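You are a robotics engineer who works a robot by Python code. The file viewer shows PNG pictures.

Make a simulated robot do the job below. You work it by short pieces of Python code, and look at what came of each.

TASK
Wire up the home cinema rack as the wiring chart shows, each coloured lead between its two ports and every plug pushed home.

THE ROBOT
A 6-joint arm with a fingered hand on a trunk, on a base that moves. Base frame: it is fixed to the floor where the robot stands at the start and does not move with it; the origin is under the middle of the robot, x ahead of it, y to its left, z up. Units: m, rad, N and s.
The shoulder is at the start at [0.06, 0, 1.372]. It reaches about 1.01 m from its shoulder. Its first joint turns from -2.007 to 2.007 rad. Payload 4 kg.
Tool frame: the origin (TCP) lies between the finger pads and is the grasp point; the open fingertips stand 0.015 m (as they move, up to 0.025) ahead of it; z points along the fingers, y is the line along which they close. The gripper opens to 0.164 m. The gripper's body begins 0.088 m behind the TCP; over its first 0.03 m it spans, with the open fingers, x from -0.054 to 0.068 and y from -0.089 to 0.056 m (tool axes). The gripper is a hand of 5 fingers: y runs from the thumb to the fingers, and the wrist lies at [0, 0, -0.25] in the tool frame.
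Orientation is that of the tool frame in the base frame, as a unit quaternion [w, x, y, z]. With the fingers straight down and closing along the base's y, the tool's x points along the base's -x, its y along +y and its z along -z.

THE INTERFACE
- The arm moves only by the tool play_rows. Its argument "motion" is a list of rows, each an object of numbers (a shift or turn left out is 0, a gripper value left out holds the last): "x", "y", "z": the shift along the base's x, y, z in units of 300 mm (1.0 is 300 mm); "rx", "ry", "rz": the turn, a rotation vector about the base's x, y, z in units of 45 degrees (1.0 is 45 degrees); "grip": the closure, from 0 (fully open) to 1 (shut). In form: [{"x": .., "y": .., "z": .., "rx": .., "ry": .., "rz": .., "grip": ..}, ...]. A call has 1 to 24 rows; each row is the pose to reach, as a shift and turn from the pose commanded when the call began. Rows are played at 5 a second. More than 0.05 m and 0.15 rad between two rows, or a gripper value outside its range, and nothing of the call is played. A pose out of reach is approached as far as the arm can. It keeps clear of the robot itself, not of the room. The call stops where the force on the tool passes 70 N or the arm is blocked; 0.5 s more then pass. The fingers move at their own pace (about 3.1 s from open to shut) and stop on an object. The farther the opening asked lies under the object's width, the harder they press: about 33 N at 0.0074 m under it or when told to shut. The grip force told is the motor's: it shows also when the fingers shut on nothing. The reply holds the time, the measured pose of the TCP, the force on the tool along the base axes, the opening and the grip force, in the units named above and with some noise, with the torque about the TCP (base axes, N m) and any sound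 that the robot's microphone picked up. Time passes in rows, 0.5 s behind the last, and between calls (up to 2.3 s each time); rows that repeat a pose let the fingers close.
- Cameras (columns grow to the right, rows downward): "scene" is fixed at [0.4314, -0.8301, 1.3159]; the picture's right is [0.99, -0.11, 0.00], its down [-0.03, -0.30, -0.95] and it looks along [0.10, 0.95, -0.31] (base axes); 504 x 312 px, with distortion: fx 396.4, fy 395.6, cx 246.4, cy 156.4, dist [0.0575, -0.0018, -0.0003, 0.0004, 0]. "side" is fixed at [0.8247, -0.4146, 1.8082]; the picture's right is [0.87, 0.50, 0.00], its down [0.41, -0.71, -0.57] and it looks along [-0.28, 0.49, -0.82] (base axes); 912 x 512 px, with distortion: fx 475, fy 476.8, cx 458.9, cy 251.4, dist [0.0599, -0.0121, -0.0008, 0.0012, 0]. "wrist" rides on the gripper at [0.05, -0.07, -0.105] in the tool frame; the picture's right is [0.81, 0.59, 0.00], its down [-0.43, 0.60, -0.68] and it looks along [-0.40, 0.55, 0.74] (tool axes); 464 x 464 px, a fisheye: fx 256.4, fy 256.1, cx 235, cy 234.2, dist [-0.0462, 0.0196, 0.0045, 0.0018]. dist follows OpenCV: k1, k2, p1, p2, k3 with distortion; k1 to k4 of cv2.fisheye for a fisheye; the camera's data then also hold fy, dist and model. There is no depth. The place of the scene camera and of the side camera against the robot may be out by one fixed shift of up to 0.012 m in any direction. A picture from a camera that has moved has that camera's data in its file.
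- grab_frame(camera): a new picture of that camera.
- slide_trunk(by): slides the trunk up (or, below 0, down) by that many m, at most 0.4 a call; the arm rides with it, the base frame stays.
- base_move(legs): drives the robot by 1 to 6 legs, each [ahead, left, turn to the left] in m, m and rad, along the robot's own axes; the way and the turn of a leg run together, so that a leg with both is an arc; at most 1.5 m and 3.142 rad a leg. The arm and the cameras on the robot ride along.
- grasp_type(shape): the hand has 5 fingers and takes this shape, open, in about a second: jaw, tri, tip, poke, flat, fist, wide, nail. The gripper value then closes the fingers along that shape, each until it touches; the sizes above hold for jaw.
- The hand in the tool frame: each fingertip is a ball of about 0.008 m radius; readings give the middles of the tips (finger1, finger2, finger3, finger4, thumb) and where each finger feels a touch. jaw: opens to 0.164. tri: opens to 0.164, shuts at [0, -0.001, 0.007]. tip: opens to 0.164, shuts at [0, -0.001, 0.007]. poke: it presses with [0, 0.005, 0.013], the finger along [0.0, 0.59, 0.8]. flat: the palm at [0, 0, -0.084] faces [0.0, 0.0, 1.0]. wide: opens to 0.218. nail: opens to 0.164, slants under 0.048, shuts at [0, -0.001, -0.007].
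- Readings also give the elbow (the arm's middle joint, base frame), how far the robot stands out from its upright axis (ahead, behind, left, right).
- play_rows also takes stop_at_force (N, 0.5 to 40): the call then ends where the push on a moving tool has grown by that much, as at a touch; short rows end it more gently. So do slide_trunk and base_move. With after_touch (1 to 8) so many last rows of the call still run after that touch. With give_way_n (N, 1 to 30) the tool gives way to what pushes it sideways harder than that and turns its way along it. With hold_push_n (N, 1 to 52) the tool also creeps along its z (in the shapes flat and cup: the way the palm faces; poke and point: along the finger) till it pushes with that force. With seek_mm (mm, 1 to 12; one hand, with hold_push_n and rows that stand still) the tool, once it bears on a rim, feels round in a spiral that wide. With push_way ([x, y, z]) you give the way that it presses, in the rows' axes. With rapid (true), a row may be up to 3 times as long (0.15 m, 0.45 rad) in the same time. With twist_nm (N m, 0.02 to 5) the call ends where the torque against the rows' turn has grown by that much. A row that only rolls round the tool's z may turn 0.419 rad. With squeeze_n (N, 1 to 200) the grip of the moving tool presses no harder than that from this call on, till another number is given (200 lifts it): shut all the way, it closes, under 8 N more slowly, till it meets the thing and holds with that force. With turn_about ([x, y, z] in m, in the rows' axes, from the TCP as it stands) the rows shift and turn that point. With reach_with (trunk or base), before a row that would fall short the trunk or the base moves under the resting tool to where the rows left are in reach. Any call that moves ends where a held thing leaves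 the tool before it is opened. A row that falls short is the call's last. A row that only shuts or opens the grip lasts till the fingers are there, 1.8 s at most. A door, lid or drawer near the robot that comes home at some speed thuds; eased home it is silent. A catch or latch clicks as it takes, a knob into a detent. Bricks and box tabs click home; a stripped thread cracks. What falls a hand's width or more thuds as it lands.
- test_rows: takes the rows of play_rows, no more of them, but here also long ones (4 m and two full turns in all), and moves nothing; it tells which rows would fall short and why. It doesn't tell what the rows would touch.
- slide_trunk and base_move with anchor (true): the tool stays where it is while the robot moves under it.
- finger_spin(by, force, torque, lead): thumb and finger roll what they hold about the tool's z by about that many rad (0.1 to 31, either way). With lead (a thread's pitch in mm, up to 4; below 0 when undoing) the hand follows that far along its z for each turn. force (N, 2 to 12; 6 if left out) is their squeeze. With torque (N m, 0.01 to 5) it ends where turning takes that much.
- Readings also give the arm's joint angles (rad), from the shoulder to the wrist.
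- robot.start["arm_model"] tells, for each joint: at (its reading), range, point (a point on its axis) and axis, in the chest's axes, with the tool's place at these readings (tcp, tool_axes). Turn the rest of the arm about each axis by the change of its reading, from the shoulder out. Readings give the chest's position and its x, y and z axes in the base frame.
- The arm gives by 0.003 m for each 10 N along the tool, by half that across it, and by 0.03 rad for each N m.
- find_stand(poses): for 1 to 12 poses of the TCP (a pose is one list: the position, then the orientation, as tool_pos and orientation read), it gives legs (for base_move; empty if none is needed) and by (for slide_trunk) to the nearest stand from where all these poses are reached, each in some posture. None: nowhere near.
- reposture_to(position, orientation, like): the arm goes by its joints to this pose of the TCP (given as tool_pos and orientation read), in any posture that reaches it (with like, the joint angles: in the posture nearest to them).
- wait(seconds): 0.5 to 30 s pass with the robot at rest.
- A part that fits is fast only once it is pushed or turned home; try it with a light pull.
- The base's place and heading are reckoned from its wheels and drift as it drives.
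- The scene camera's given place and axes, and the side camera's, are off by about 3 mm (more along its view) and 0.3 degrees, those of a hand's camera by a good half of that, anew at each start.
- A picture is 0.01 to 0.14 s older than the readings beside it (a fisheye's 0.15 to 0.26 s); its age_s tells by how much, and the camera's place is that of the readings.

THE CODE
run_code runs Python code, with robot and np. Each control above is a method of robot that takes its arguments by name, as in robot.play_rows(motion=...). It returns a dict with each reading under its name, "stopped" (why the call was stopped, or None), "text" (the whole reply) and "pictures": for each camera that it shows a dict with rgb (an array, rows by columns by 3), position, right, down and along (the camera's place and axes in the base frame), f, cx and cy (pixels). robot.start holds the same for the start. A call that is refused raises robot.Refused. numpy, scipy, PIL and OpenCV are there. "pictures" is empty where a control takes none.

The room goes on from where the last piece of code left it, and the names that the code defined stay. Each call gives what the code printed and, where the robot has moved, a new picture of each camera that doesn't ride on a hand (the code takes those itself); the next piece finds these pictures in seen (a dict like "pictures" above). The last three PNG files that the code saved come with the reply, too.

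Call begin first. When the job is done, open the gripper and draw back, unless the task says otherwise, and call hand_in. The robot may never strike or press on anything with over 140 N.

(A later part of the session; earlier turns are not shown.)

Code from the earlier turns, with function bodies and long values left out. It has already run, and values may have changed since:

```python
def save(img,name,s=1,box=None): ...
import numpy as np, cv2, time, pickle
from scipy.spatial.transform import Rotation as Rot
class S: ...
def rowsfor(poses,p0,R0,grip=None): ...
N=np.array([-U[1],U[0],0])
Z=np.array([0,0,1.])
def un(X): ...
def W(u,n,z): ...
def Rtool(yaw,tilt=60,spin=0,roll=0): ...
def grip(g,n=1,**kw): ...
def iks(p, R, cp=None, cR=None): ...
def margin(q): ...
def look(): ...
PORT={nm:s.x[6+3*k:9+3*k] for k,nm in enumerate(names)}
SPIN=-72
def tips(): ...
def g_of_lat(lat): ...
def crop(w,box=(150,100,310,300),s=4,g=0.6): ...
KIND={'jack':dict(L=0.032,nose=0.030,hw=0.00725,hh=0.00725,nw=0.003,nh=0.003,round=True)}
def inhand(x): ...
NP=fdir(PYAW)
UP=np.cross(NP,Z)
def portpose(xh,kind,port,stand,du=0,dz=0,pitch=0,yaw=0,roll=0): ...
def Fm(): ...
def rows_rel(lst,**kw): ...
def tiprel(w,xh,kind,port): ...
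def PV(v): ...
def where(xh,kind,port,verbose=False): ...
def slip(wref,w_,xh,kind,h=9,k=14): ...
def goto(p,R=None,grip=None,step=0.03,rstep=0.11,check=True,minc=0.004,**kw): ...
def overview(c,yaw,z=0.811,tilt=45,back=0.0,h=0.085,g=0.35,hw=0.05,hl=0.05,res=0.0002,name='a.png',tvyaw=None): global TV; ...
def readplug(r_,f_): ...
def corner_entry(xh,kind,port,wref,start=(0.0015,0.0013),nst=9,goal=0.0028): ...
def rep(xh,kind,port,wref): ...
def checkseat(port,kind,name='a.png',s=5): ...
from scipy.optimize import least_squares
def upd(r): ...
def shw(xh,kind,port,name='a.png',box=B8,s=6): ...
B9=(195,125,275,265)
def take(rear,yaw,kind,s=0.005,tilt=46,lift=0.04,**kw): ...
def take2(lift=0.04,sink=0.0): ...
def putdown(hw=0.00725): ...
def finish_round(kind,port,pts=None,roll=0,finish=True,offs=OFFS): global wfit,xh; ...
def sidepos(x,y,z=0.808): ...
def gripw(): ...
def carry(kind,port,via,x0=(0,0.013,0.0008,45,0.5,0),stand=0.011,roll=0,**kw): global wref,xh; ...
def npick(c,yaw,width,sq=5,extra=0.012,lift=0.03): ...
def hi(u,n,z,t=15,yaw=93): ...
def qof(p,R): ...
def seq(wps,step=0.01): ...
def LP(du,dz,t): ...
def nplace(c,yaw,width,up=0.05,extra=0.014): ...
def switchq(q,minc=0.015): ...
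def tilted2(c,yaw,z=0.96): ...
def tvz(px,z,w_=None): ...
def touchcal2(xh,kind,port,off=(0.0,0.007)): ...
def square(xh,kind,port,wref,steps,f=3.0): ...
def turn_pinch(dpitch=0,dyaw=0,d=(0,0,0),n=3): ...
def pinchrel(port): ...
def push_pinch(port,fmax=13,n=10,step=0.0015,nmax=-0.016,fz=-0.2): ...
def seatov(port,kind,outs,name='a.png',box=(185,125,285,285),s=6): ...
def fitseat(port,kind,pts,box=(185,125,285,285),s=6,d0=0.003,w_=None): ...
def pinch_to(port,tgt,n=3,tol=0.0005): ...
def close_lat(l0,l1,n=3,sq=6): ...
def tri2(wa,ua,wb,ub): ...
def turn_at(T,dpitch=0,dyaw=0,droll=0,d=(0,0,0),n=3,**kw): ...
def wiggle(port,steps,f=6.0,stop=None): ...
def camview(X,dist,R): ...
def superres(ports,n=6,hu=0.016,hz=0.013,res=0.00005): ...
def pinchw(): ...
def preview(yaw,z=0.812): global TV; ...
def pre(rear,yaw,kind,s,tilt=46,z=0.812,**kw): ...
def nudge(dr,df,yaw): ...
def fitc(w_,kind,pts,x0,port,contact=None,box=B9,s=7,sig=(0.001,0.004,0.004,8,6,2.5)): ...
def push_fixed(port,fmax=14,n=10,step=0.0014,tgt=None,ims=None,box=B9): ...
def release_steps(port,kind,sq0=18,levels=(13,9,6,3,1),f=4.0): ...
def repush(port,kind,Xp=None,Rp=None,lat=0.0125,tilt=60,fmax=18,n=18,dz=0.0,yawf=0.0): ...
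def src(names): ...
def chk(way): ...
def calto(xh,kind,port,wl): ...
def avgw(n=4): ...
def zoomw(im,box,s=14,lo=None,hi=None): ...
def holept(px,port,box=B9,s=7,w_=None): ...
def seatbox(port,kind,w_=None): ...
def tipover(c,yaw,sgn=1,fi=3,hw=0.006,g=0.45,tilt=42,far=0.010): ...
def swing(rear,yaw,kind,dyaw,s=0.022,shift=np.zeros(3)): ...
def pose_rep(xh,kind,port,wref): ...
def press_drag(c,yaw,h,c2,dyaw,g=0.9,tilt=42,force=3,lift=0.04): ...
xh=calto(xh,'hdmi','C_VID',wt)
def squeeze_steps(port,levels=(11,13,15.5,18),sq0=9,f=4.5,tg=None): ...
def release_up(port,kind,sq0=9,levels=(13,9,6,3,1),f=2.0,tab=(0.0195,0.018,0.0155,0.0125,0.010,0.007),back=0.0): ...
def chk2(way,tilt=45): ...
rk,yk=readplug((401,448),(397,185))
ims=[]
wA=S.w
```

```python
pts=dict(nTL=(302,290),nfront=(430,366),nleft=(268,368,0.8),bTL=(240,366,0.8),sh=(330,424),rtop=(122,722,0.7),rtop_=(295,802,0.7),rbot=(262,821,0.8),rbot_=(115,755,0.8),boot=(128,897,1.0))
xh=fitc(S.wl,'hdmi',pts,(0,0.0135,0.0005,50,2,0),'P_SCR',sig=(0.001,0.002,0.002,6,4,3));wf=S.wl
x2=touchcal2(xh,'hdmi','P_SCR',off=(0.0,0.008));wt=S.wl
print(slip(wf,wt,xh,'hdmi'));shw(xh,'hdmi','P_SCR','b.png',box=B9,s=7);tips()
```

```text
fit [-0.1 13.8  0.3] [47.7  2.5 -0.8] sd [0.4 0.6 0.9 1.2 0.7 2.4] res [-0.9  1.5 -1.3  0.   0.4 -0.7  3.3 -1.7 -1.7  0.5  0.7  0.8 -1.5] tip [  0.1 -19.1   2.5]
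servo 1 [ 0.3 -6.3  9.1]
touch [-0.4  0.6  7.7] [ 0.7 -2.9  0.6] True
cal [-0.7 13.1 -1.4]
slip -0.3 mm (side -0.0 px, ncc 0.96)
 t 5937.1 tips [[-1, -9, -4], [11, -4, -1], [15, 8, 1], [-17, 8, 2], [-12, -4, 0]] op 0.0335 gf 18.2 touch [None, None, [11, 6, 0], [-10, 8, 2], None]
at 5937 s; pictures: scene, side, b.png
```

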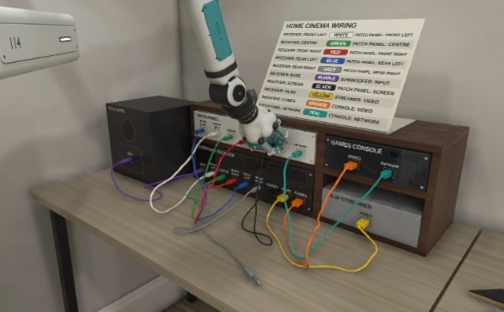

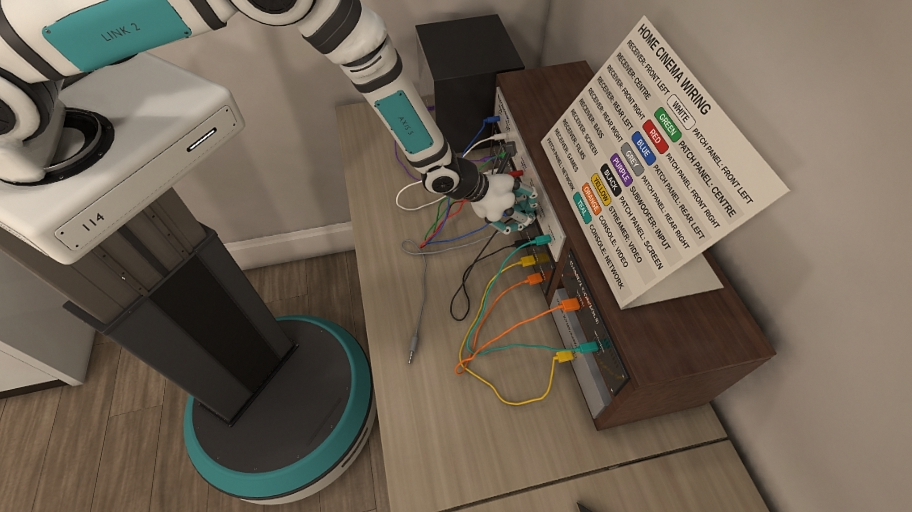

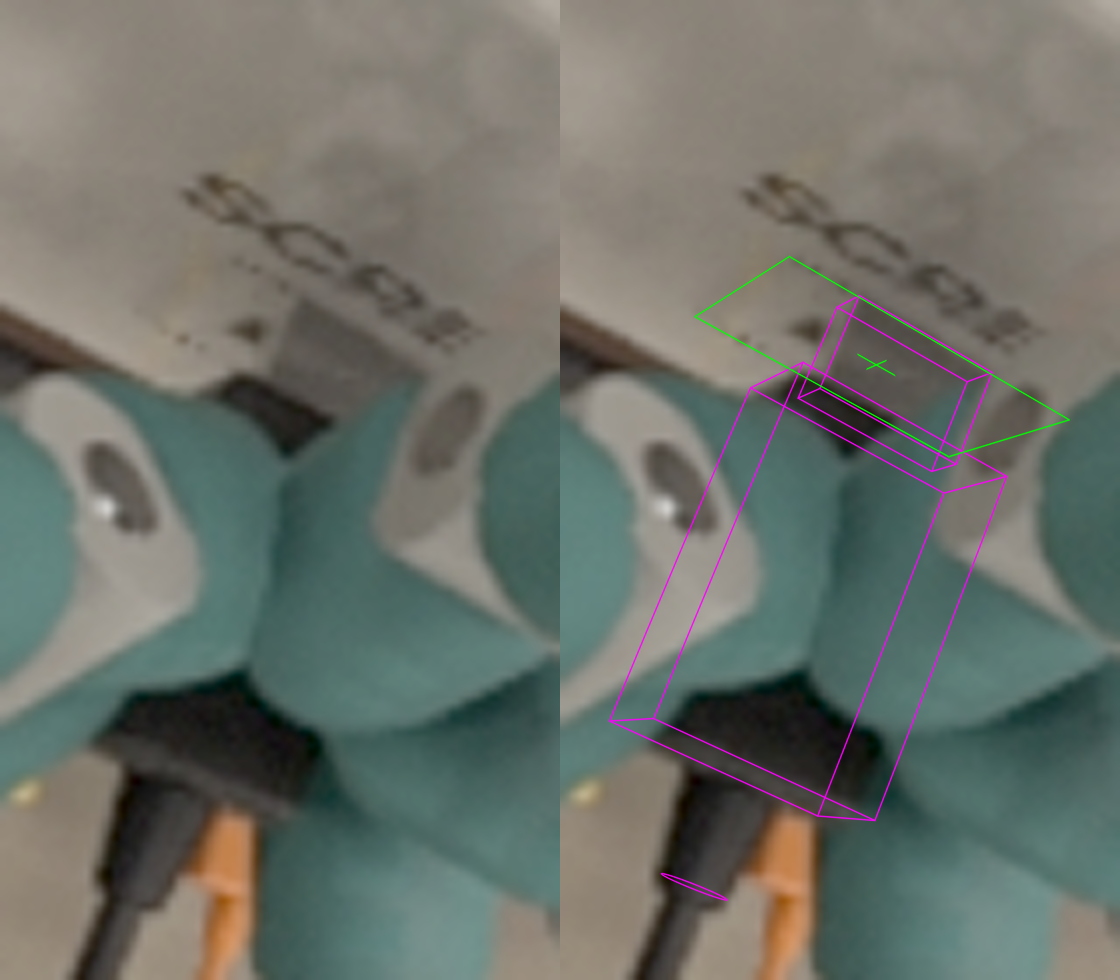

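```python
def calto(xh,kind,port,wl,n0=-0.0003):
    k=KIND[kind];e=tiprel(wl,xh,kind,port);T=PORT[port]+PV(e);d=T-wl['position'];T2=wl['position']+d*((PORT[port]+NP*n0-wl['position'])@NP)/(d@NP)
    tip3=wl['tR'].T@(T2-wl['tp'])
    def res(x):
        Xh,Rh=inhand(np.r_[x,xh[3:]]);return (Xh+Rh@np.array([0,k['L']+k['nose'],0])-tip3)*1000
    x2=np.r_[least_squares(res,xh[:3],x_scale=0.001).x,xh[3:]];print('cal',np.round(x2[:3]*1000,1),np.round(tiprel(wl,x2,kind,port)*1000,1));return x2
xh[5]=-0.3;xh=calto(xh,'hdmi','P_SCR',wt,0.0001)
p,R=portpose(xh,'hdmi','P_SCR',0.006,pitch=4.5,yaw=-4,du=0.001,dz=0.001);goto(p,R,step=0.004,rstep=0.03)
print(np.round(where(xh,'hdmi','P_SCR')*1000,1));shw(xh,'hdmi','P_SCR','c.png',box=B9,s=7);wref=S.w;wl0=S.wl
print(corner_entry(xh,'hdmi','P_SCR',wref,nst=5,start=(0.0010,0.0013)));shw(xh,'hdmi','P_SCR','b.png',box=B9,s=7)
im=avgw(3);save(zoomw(im,(218,148,273,198),16),'a.png')
```

```text
cal [-0.5 13.4 -0.7] [-0.8  0.1  8.8]
[ 2.3 -6.2  0. ]
servo 2 [ 1.5 -3.1  1.1]
[2.3 0.5 1.3] [ 0.3 -2.7 -0.6] slip -0.2 mm (side -0.1 px, ncc 0.99) 0.0336
[2.1 0.3 1. ] [ 0.2 -1.1  0.5] slip 0.0 mm (side 0.0 px, ncc 0.99) 0.0336
[2.1 0.4 1. ] [ 0.4 -1.4 -0.2] slip 0.0 mm (side 0.0 px, ncc 0.99) 0.0336
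[1.5 0.6 0.1] [-0.3 -3.5  0.5] slip -0.1 mm (side -0.2 px, ncc 0.99) 0.0336
[ 0.8  0.9 -0. ] [ 0.7 -1.9 -0.2] slip -0.1 mm (side -0.2 px, ncc 0.98) 0.0336
False
at 5952 s; pictures: scene, side, c.png, b.png, a.png
```

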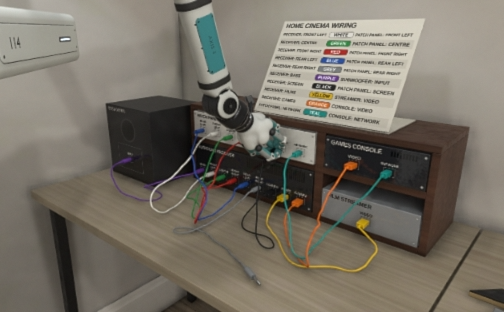

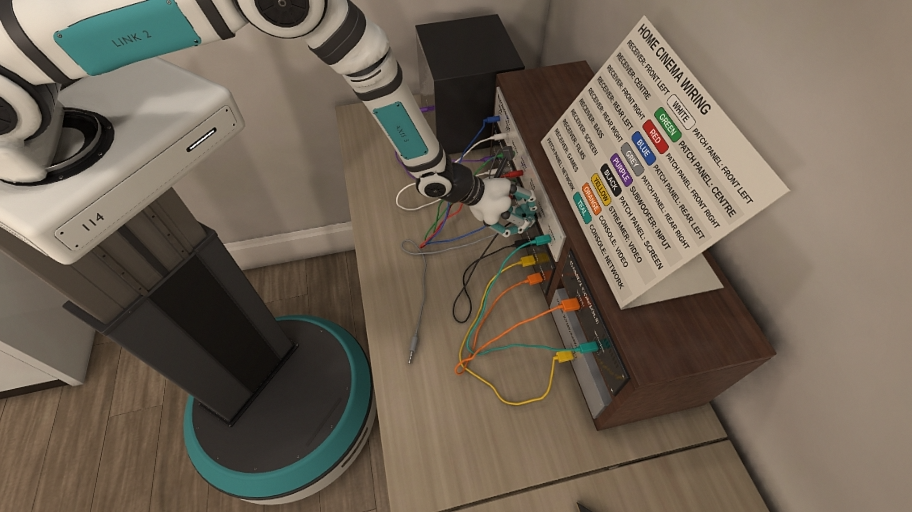

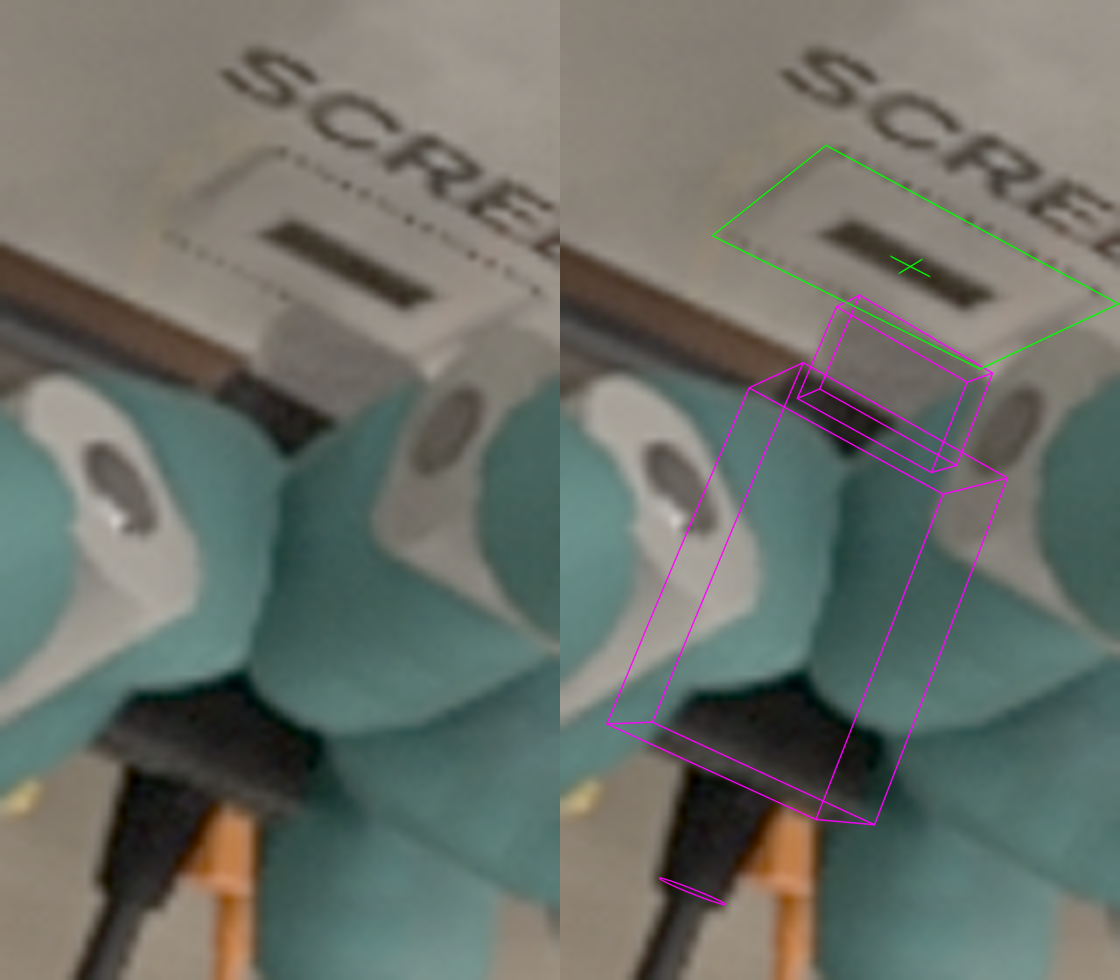

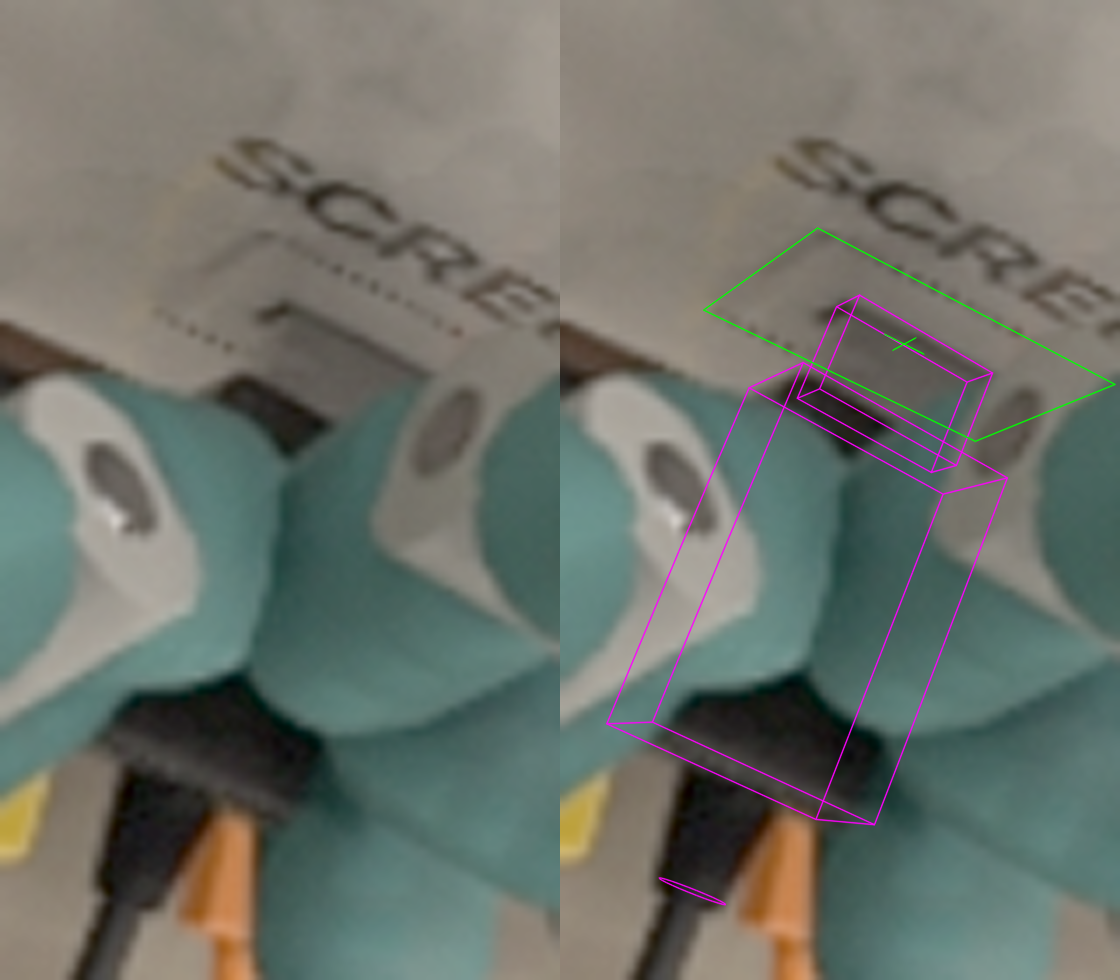

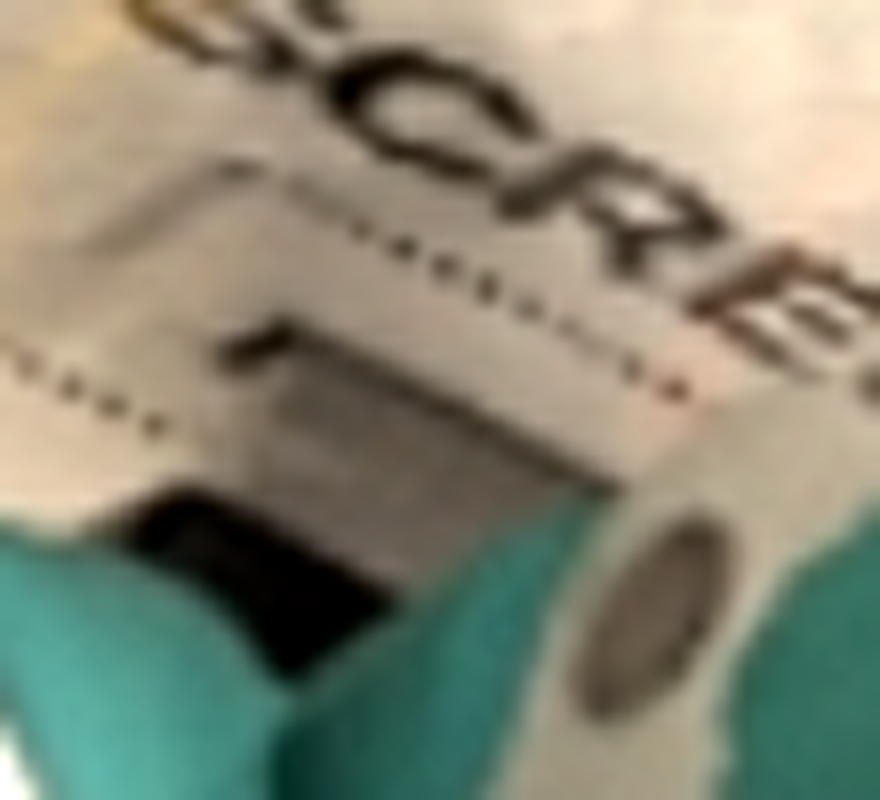

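```python
for k in range(2):
    F=Fm();rows_rel([(PV((-0.0006,float(np.clip((2.8+F[1])*0.0006,-0.0008,0.001)),0)),None)]*2);e=rep(xh,'hdmi','P_SCR',wref)
    if e[0]<0.0001: break
square(xh,'hdmi','P_SCR',wref,[(1.5,-1),(1.5,-1),(1,-1),(0,-0.5)],f=4.5);pinchrel('P_SCR');shw(xh,'hdmi','P_SCR','b.png',box=B9,s=7);tips();print(S.q)
```

```text
[ 0.6  1.7 -0.3] F [ 0.6 -3.4 -0.1] yaw -3.7 pitch 4.7 slip -0.2 mm (side -0.1 px, ncc 0.99) 0.0336
[-0.7  1.4 -0.1] F [ 1.7 -0.7  0.2] yaw -3.7 pitch 4.7 slip 0.0 mm (side -0.6 px, ncc 0.98) 0.0336
[-0.1  1.7  0.3] F [ 0.  -2.7 -0.1] yaw -2.2 pitch 3.6 slip -0.1 mm (side 0.1 px, ncc 0.98) 0.0336
[-0.1  2.8 -0.3] F [ 0.1 -3.8  0.4] yaw -0.7 pitch 2.6 slip -0.2 mm (side -0.1 px, ncc 0.95) 0.0336
[-0.3  2.7 -0. ] F [ 1.4 -3.5  0.4] yaw 0.4 pitch 1.5 slip -0.2 mm (side -0.4 px, ncc 0.93) 0.0336
[ 0.2  3.1 -0.3] F [-2.  -3.2 -0.8] yaw 0.4 pitch 1.1 slip -0.3 mm (side -0.0 px, ncc 0.91) 0.0336
pinch [  0.4 -31.2   1.4] F [-1.9 -3.  -0.1] tilt 48.8 [2, 3] 0.0336
 t 5961.8 tips [[-1, -9, -4], [11, -4, -1], [15, 8, 1], [-17, 8, 2], [-12, -4, 0]] op 0.0336 gf 17.7 touch [None, None, [10, 6, 1], [-12, 7, 4], None]
[-0.757  1.227  0.     1.539  0.054 -0.478  1.864]
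at 5962 s; pictures: scene, side, b.png
```

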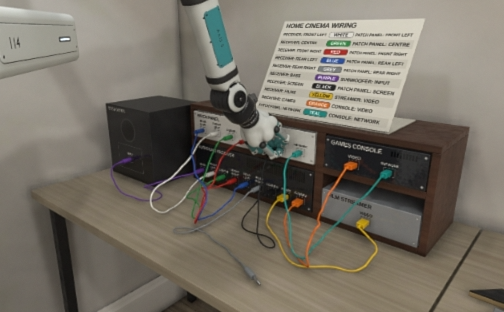

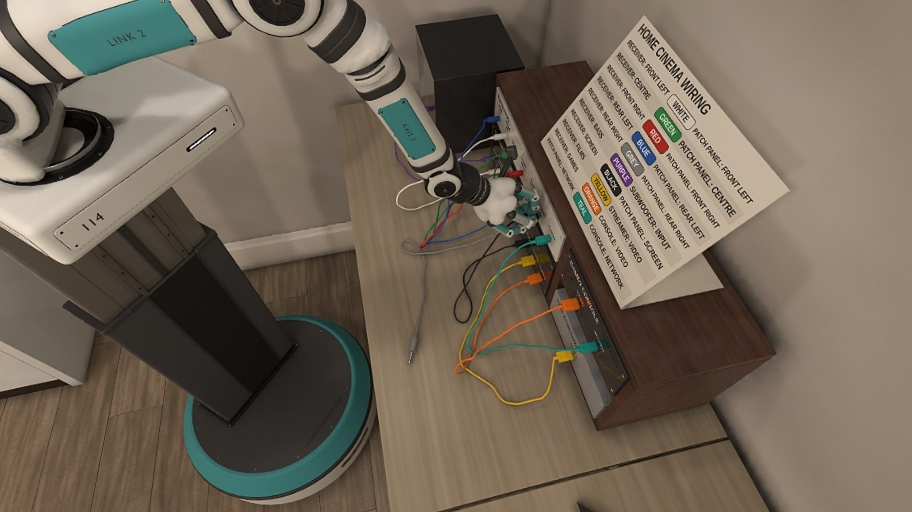

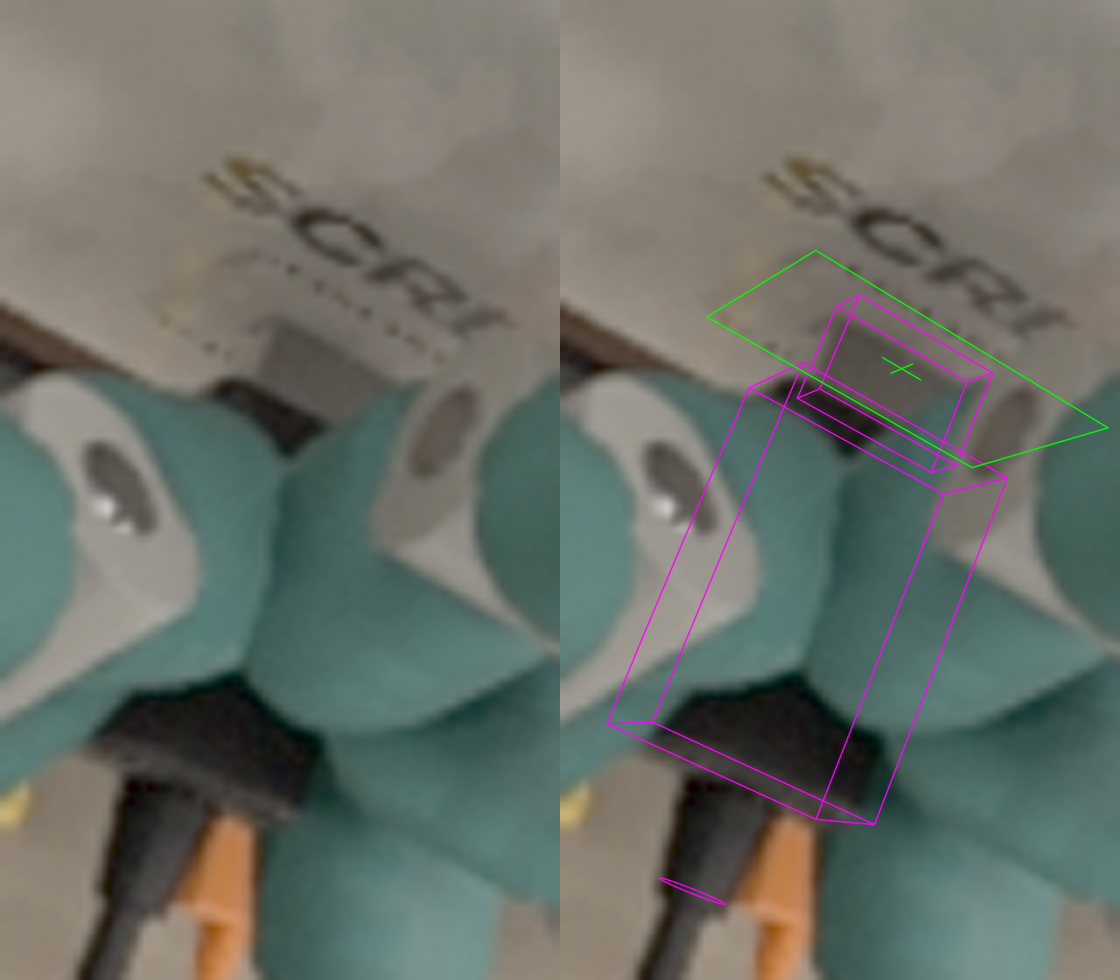

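```python
wref2=S.w
sn=push_fixed('P_SCR',fmax=15,n=10,step=0.0014,tgt=(-0.0002,0,0.0014));print(sn,slip(wref2,S.w,xh,'hdmi'));tips()
```

```text
pinch [  0.4 -31.2   1.6] F [-1.1 -4.5  0.2] tilt 48.8 [2, 3] 0.0336
pinch [  0.5 -30.7   1.5] F [-0.9 -6.7  0.6] tilt 48.5 [2, 3] 0.0336
pinch [  0.  -29.3   1.2] F [ 0.6 -8.7  0.9] tilt 48.6 [1, 2, 3] 0.0336
pinch [ -0.4 -29.    1.4] F [ 1.3 -9.   1.4] tilt 48.5 [1, 2, 3] 0.0336
pinch [ -0.6 -27.7   0.8] F [  1.7 -11.7   1.2] tilt 48.5 [1, 2, 3] 0.0336
SOUND heard snap
pinch [ -0.4 -24.1   0.7] F [-0.1 -9.3  1. ] tilt 48.6 [2, 3] 0.0336
True slip -0.9 mm (side -0.5 px, ncc 0.98)
 t 5968.5 tips [[-1, -9, -4], [11, -4, -1], [15, 8, 1], [-17, 8, 2], [-12, -4, 0]] op 0.0336 gf 18.3 touch [None, None, [11, 7, 1], [-12, 7, 3], None]
at 5968 s; pictures: scene, side, a.png
```

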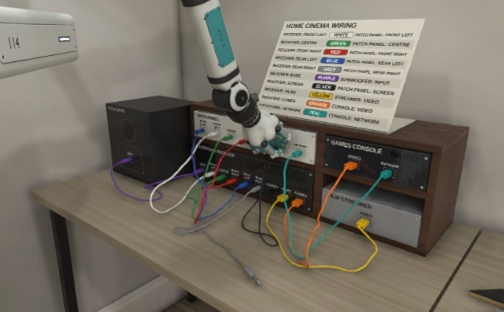

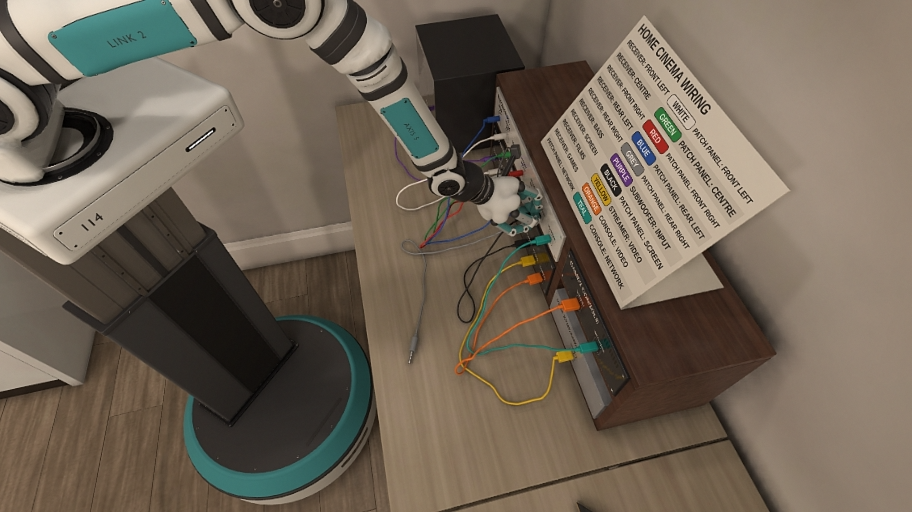

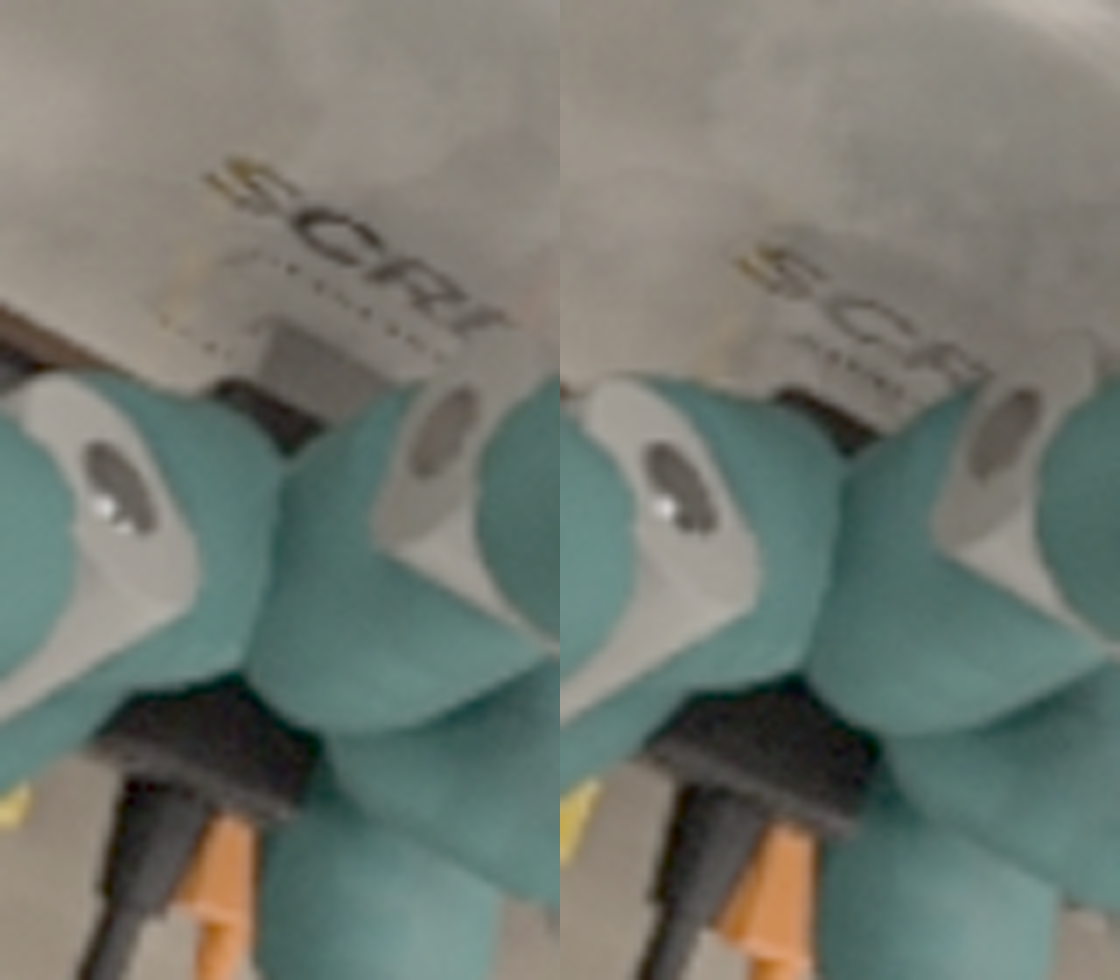

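```python
for k in range(2):
    F=Fm();rows_rel([(PV((np.clip(F[0]*0.0003,-.0006,.0006),0.0012,np.clip(F[2]*0.0002,-.0006,.0006))),None)]*2);e0=pinchrel('P_SCR')
    if Fm()[1]<-12.5: break
def release_pos(port,kind,e0,sq0=18,levels=(15,12,9,6,3,1),dp=1.5,back=0.006):
    ytab=lambda s:np.interp(s,[1,3,6,9,13,18],(0.0195,0.018,0.0158,0.0125,0.010,0.008));prev=sq0;e=e0.copy();tg=e0-NP*0.0006
    for s_ in levels:
        t=np.arccos(-S.R[2,2]);dy=ytab(s_)-ytab(prev);prev=s_;F=Fm();d_=tg-e
        d=np.array((np.clip(F[0]*0.0003,-.0006,.0006),dy*np.cos(t)*0.8+np.clip(d_@NP,-0.001,0.001)-(0.002 if s_==levels[0] else 0),dy*np.sin(t)+np.clip(d_[2]*0.7,-.001,.001)))
        T=pinchw();poses=[]
        for i in (0.6,1,1,1):
            Q=Rot.from_rotvec(np.radians(UP*dp)*i).as_matrix();poses.append((T+Q@(S.p-T)+PV(d)*i,Q@S.R))
        upd(robot.play_rows(motion=rowsfor(poses,S.p,S.R,1.0),squeeze_n=s_));e=pinchrel(port)
    g=g_of_lat(KIND[kind]['hw']+0.0098);b=back
    rows_rel([(PV((0,-0.0005-b*.3,0.002)),g),(PV((0,-0.002-b*.6,0.005)),g),(PV((0,-0.004-b,0.008)),g),(PV((0,-0.005-b,0.010)),g),(PV((0,-0.005-b,0.011)),g)]);pinchrel(port)
    rows_rel([(PV((0,-0.003,0.005)),None),(PV((0,-0.010,0.014)),None),(PV((0,-0.018,0.022)),None),(PV((0,-0.026,0.028)),0.6)]+[(PV((0,-0.028,0.030)),0.5)]*3,squeeze_n=6)
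release_pos('P_SCR','hdmi',e0,back=0.002);checkseat('P_SCR','hdmi',s=7)
```

```text
pinch [ -0.1 -24.    1.4] F [ -0.8 -10.1   2.2] tilt 48.6 [1, 2, 3] 0.0336
pinch [ -0.2 -23.9   2. ] F [  0.3 -12.    1.8] tilt 48.4 [2, 3] 0.0336
pinch [ -0.9 -24.9   2.1] F [ 1.2 -3.   0.2] tilt 49.2 [2, 3] 0.0333
pinch [ -0.1 -25.3   2.1] F [-0.3 -4.3  1.4] tilt 50.8 [2, 3] 0.0342
pinch [ -0.3 -24.4   1. ] F [ 0.4 -6.8  2.6] tilt 51.9 [0, 2, 3] 0.0352
pinch [  0.1 -24.1   1.3] F [-0.4 -8.2  0.6] tilt 53.6 [0, 2, 3] 0.037
pinch [ -0.1 -24.5   0.1] F [-0.  -6.7  0.8] tilt 55.1 [0, 2, 3] 0.0366
pinch [ -0.3 -24.    0. ] F [ 0.1 -7.  -0.2] tilt 56.9 [0, 2, 3] 0.04
pinch [ -0.6 -37.8   3.1] F [ 0.4 -9.1 -2.7] tilt 56.7 [0] 0.0521
at 5987 s; pictures: scene, side, a.png
```

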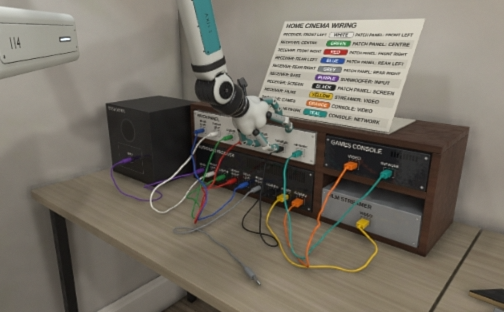

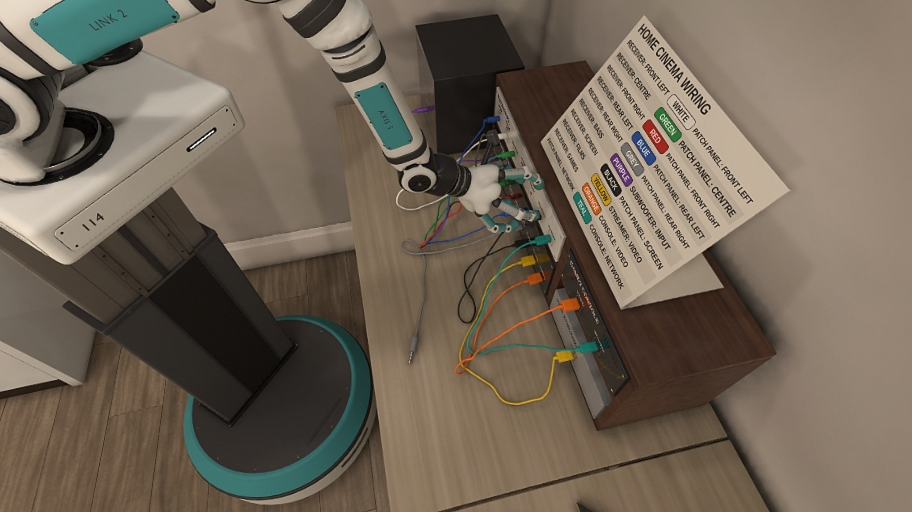

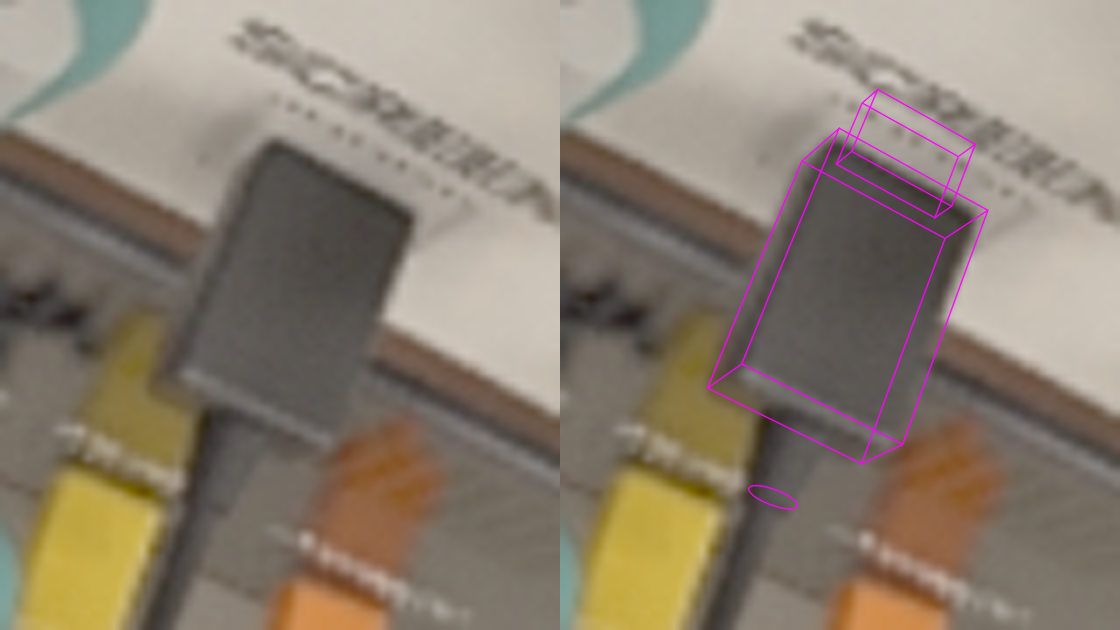

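```python
goto(S.p-N*0.08+Z*0.01)
cg=sidepos(414,345,0.808);print(un(cg))
print([(np.round(q,2).tolist(),round(margin(q),2)) for q in iks(W(0.41,0.315,0.815),Rtool(-118,46,SPIN))[:2]])
chk2([(0.36,0.34,1.0,-50),(0.41,0.315,0.89,-110),(0.41,0.315,0.815,-118)])
goto(W(0.36,0.34,1.0),Rtool(-50,45,SPIN))
w6=overview(cg,-105,z=0.808,hw=0.08,hl=0.08,res=0.0002,g=0.45);print(S.q)
```

```text
[0.4174 0.3203 0.808 ]
[([-0.76, 1.7, 0.0, 1.12, -0.86, 0.98, -1.59], 0.43), ([-0.76, 1.7, 0.0, 1.12, 2.28, -0.98, 1.55], 0.43)]
err 0.0 min margin 0.41
[[-0.77  1.01  0.    2.04  0.12 -0.88  1.89]
 [-0.84  1.04  0.    2.14  0.62 -0.89  1.94]
 [-0.87  1.13  0.    2.05  1.14 -0.8   1.94]
 [-0.84  1.33  0.    1.69  1.84 -0.81  1.71]
 [-0.76  1.63  0.    1.23  2.24 -0.94  1.57]]
[-0.803  1.435  0.     1.525  2.044 -0.853  1.653]
at 5995 s; pictures: scene, side, a.png
```

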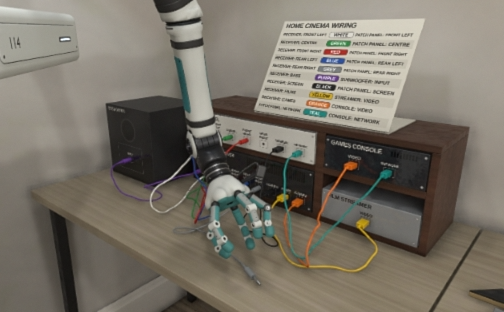

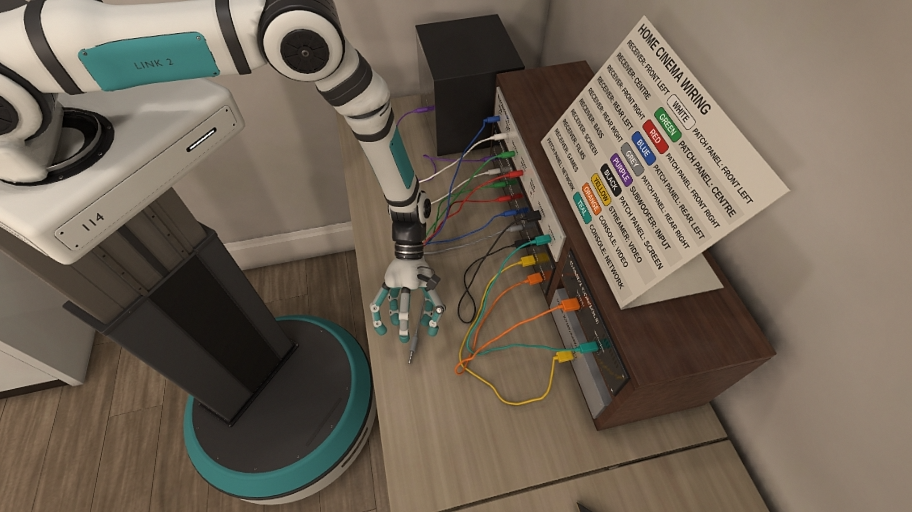

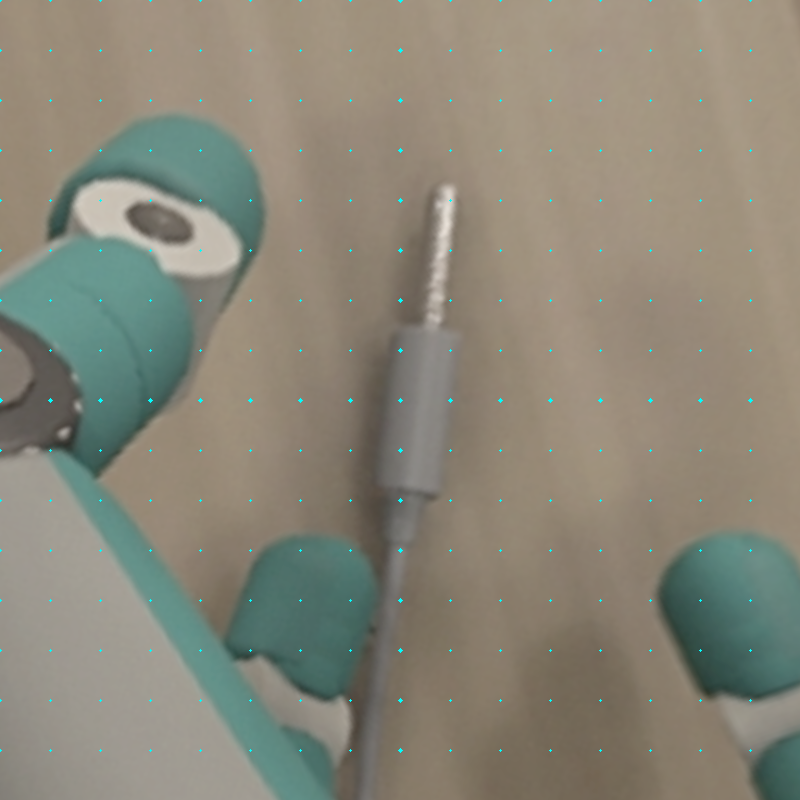

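```python
rg,yg=readplug((406,492),(443,183))
ok=take(rg,yg,'jack',s=0.0065);print(ok,gripw())
if ok: carry('jack','P_RR',[(0.38,0.32,0.93,-85),(0.26,0.35,1.02,-30),(0.20,0.44,1.03,-5)])
print(S.q)
```

```text
rear [0.3994 0.3239 0.808 ] yaw -111.8 len 62.2
clr 0.2016 margin 0.49
touch err [-0.4  0.9 -1. ] True
 t 6008.1 tips [[0, -22, 7], [21, -7, 7], [14, 19, 7], [-15, 20, 6], [-22, -7, 7]] op 0.0295 gf 0.1 touch [None, None, [11, 25, 11], [-11, 25, 11], None]
[ 1.2 -0.3  3.1]
 t 6015.1 tips [[-1, -11, 3], [11, -4, 4], [11, 10, 5], [-13, 10, 5], [-13, -5, 4]] op 0.022 gf 6.1 touch [None, None, [7, 10, 5], [-7, 10, 4], None]
[ 0.2 -0.4 -0.4]
 t 6023.9 tips [[-1, -10, 2], [8, -2, 2], [12, 9, 6], [-12, 9, 4], [-11, -4, 3]] op 0.0203 gf 9.3 touch [None, None, [8, 8, 5], [-7, 8, 5], None]
True 0.024197107265125722
loc n=12 d(unz)mm [ 1.4  0.8 -0.4] sd [0.3 0.3 0.2] rot [0.16 0.08 0.05] med px 0.28
[ -0.5 -12.1   0.9]
 t 6038.5 tips [[0, -10, 4], [9, -3, 2], [12, 9, 6], [-10, 9, 5], [-12, -4, 4]] op 0.0174 gf 8.8 touch [None, None, [9, 9, 4], [-8, 9, 4], None]
[-0.876  1.162  0.     1.653  0.187 -0.466  1.808]
at 6039 s; pictures: scene, side, a.png, b.png
```

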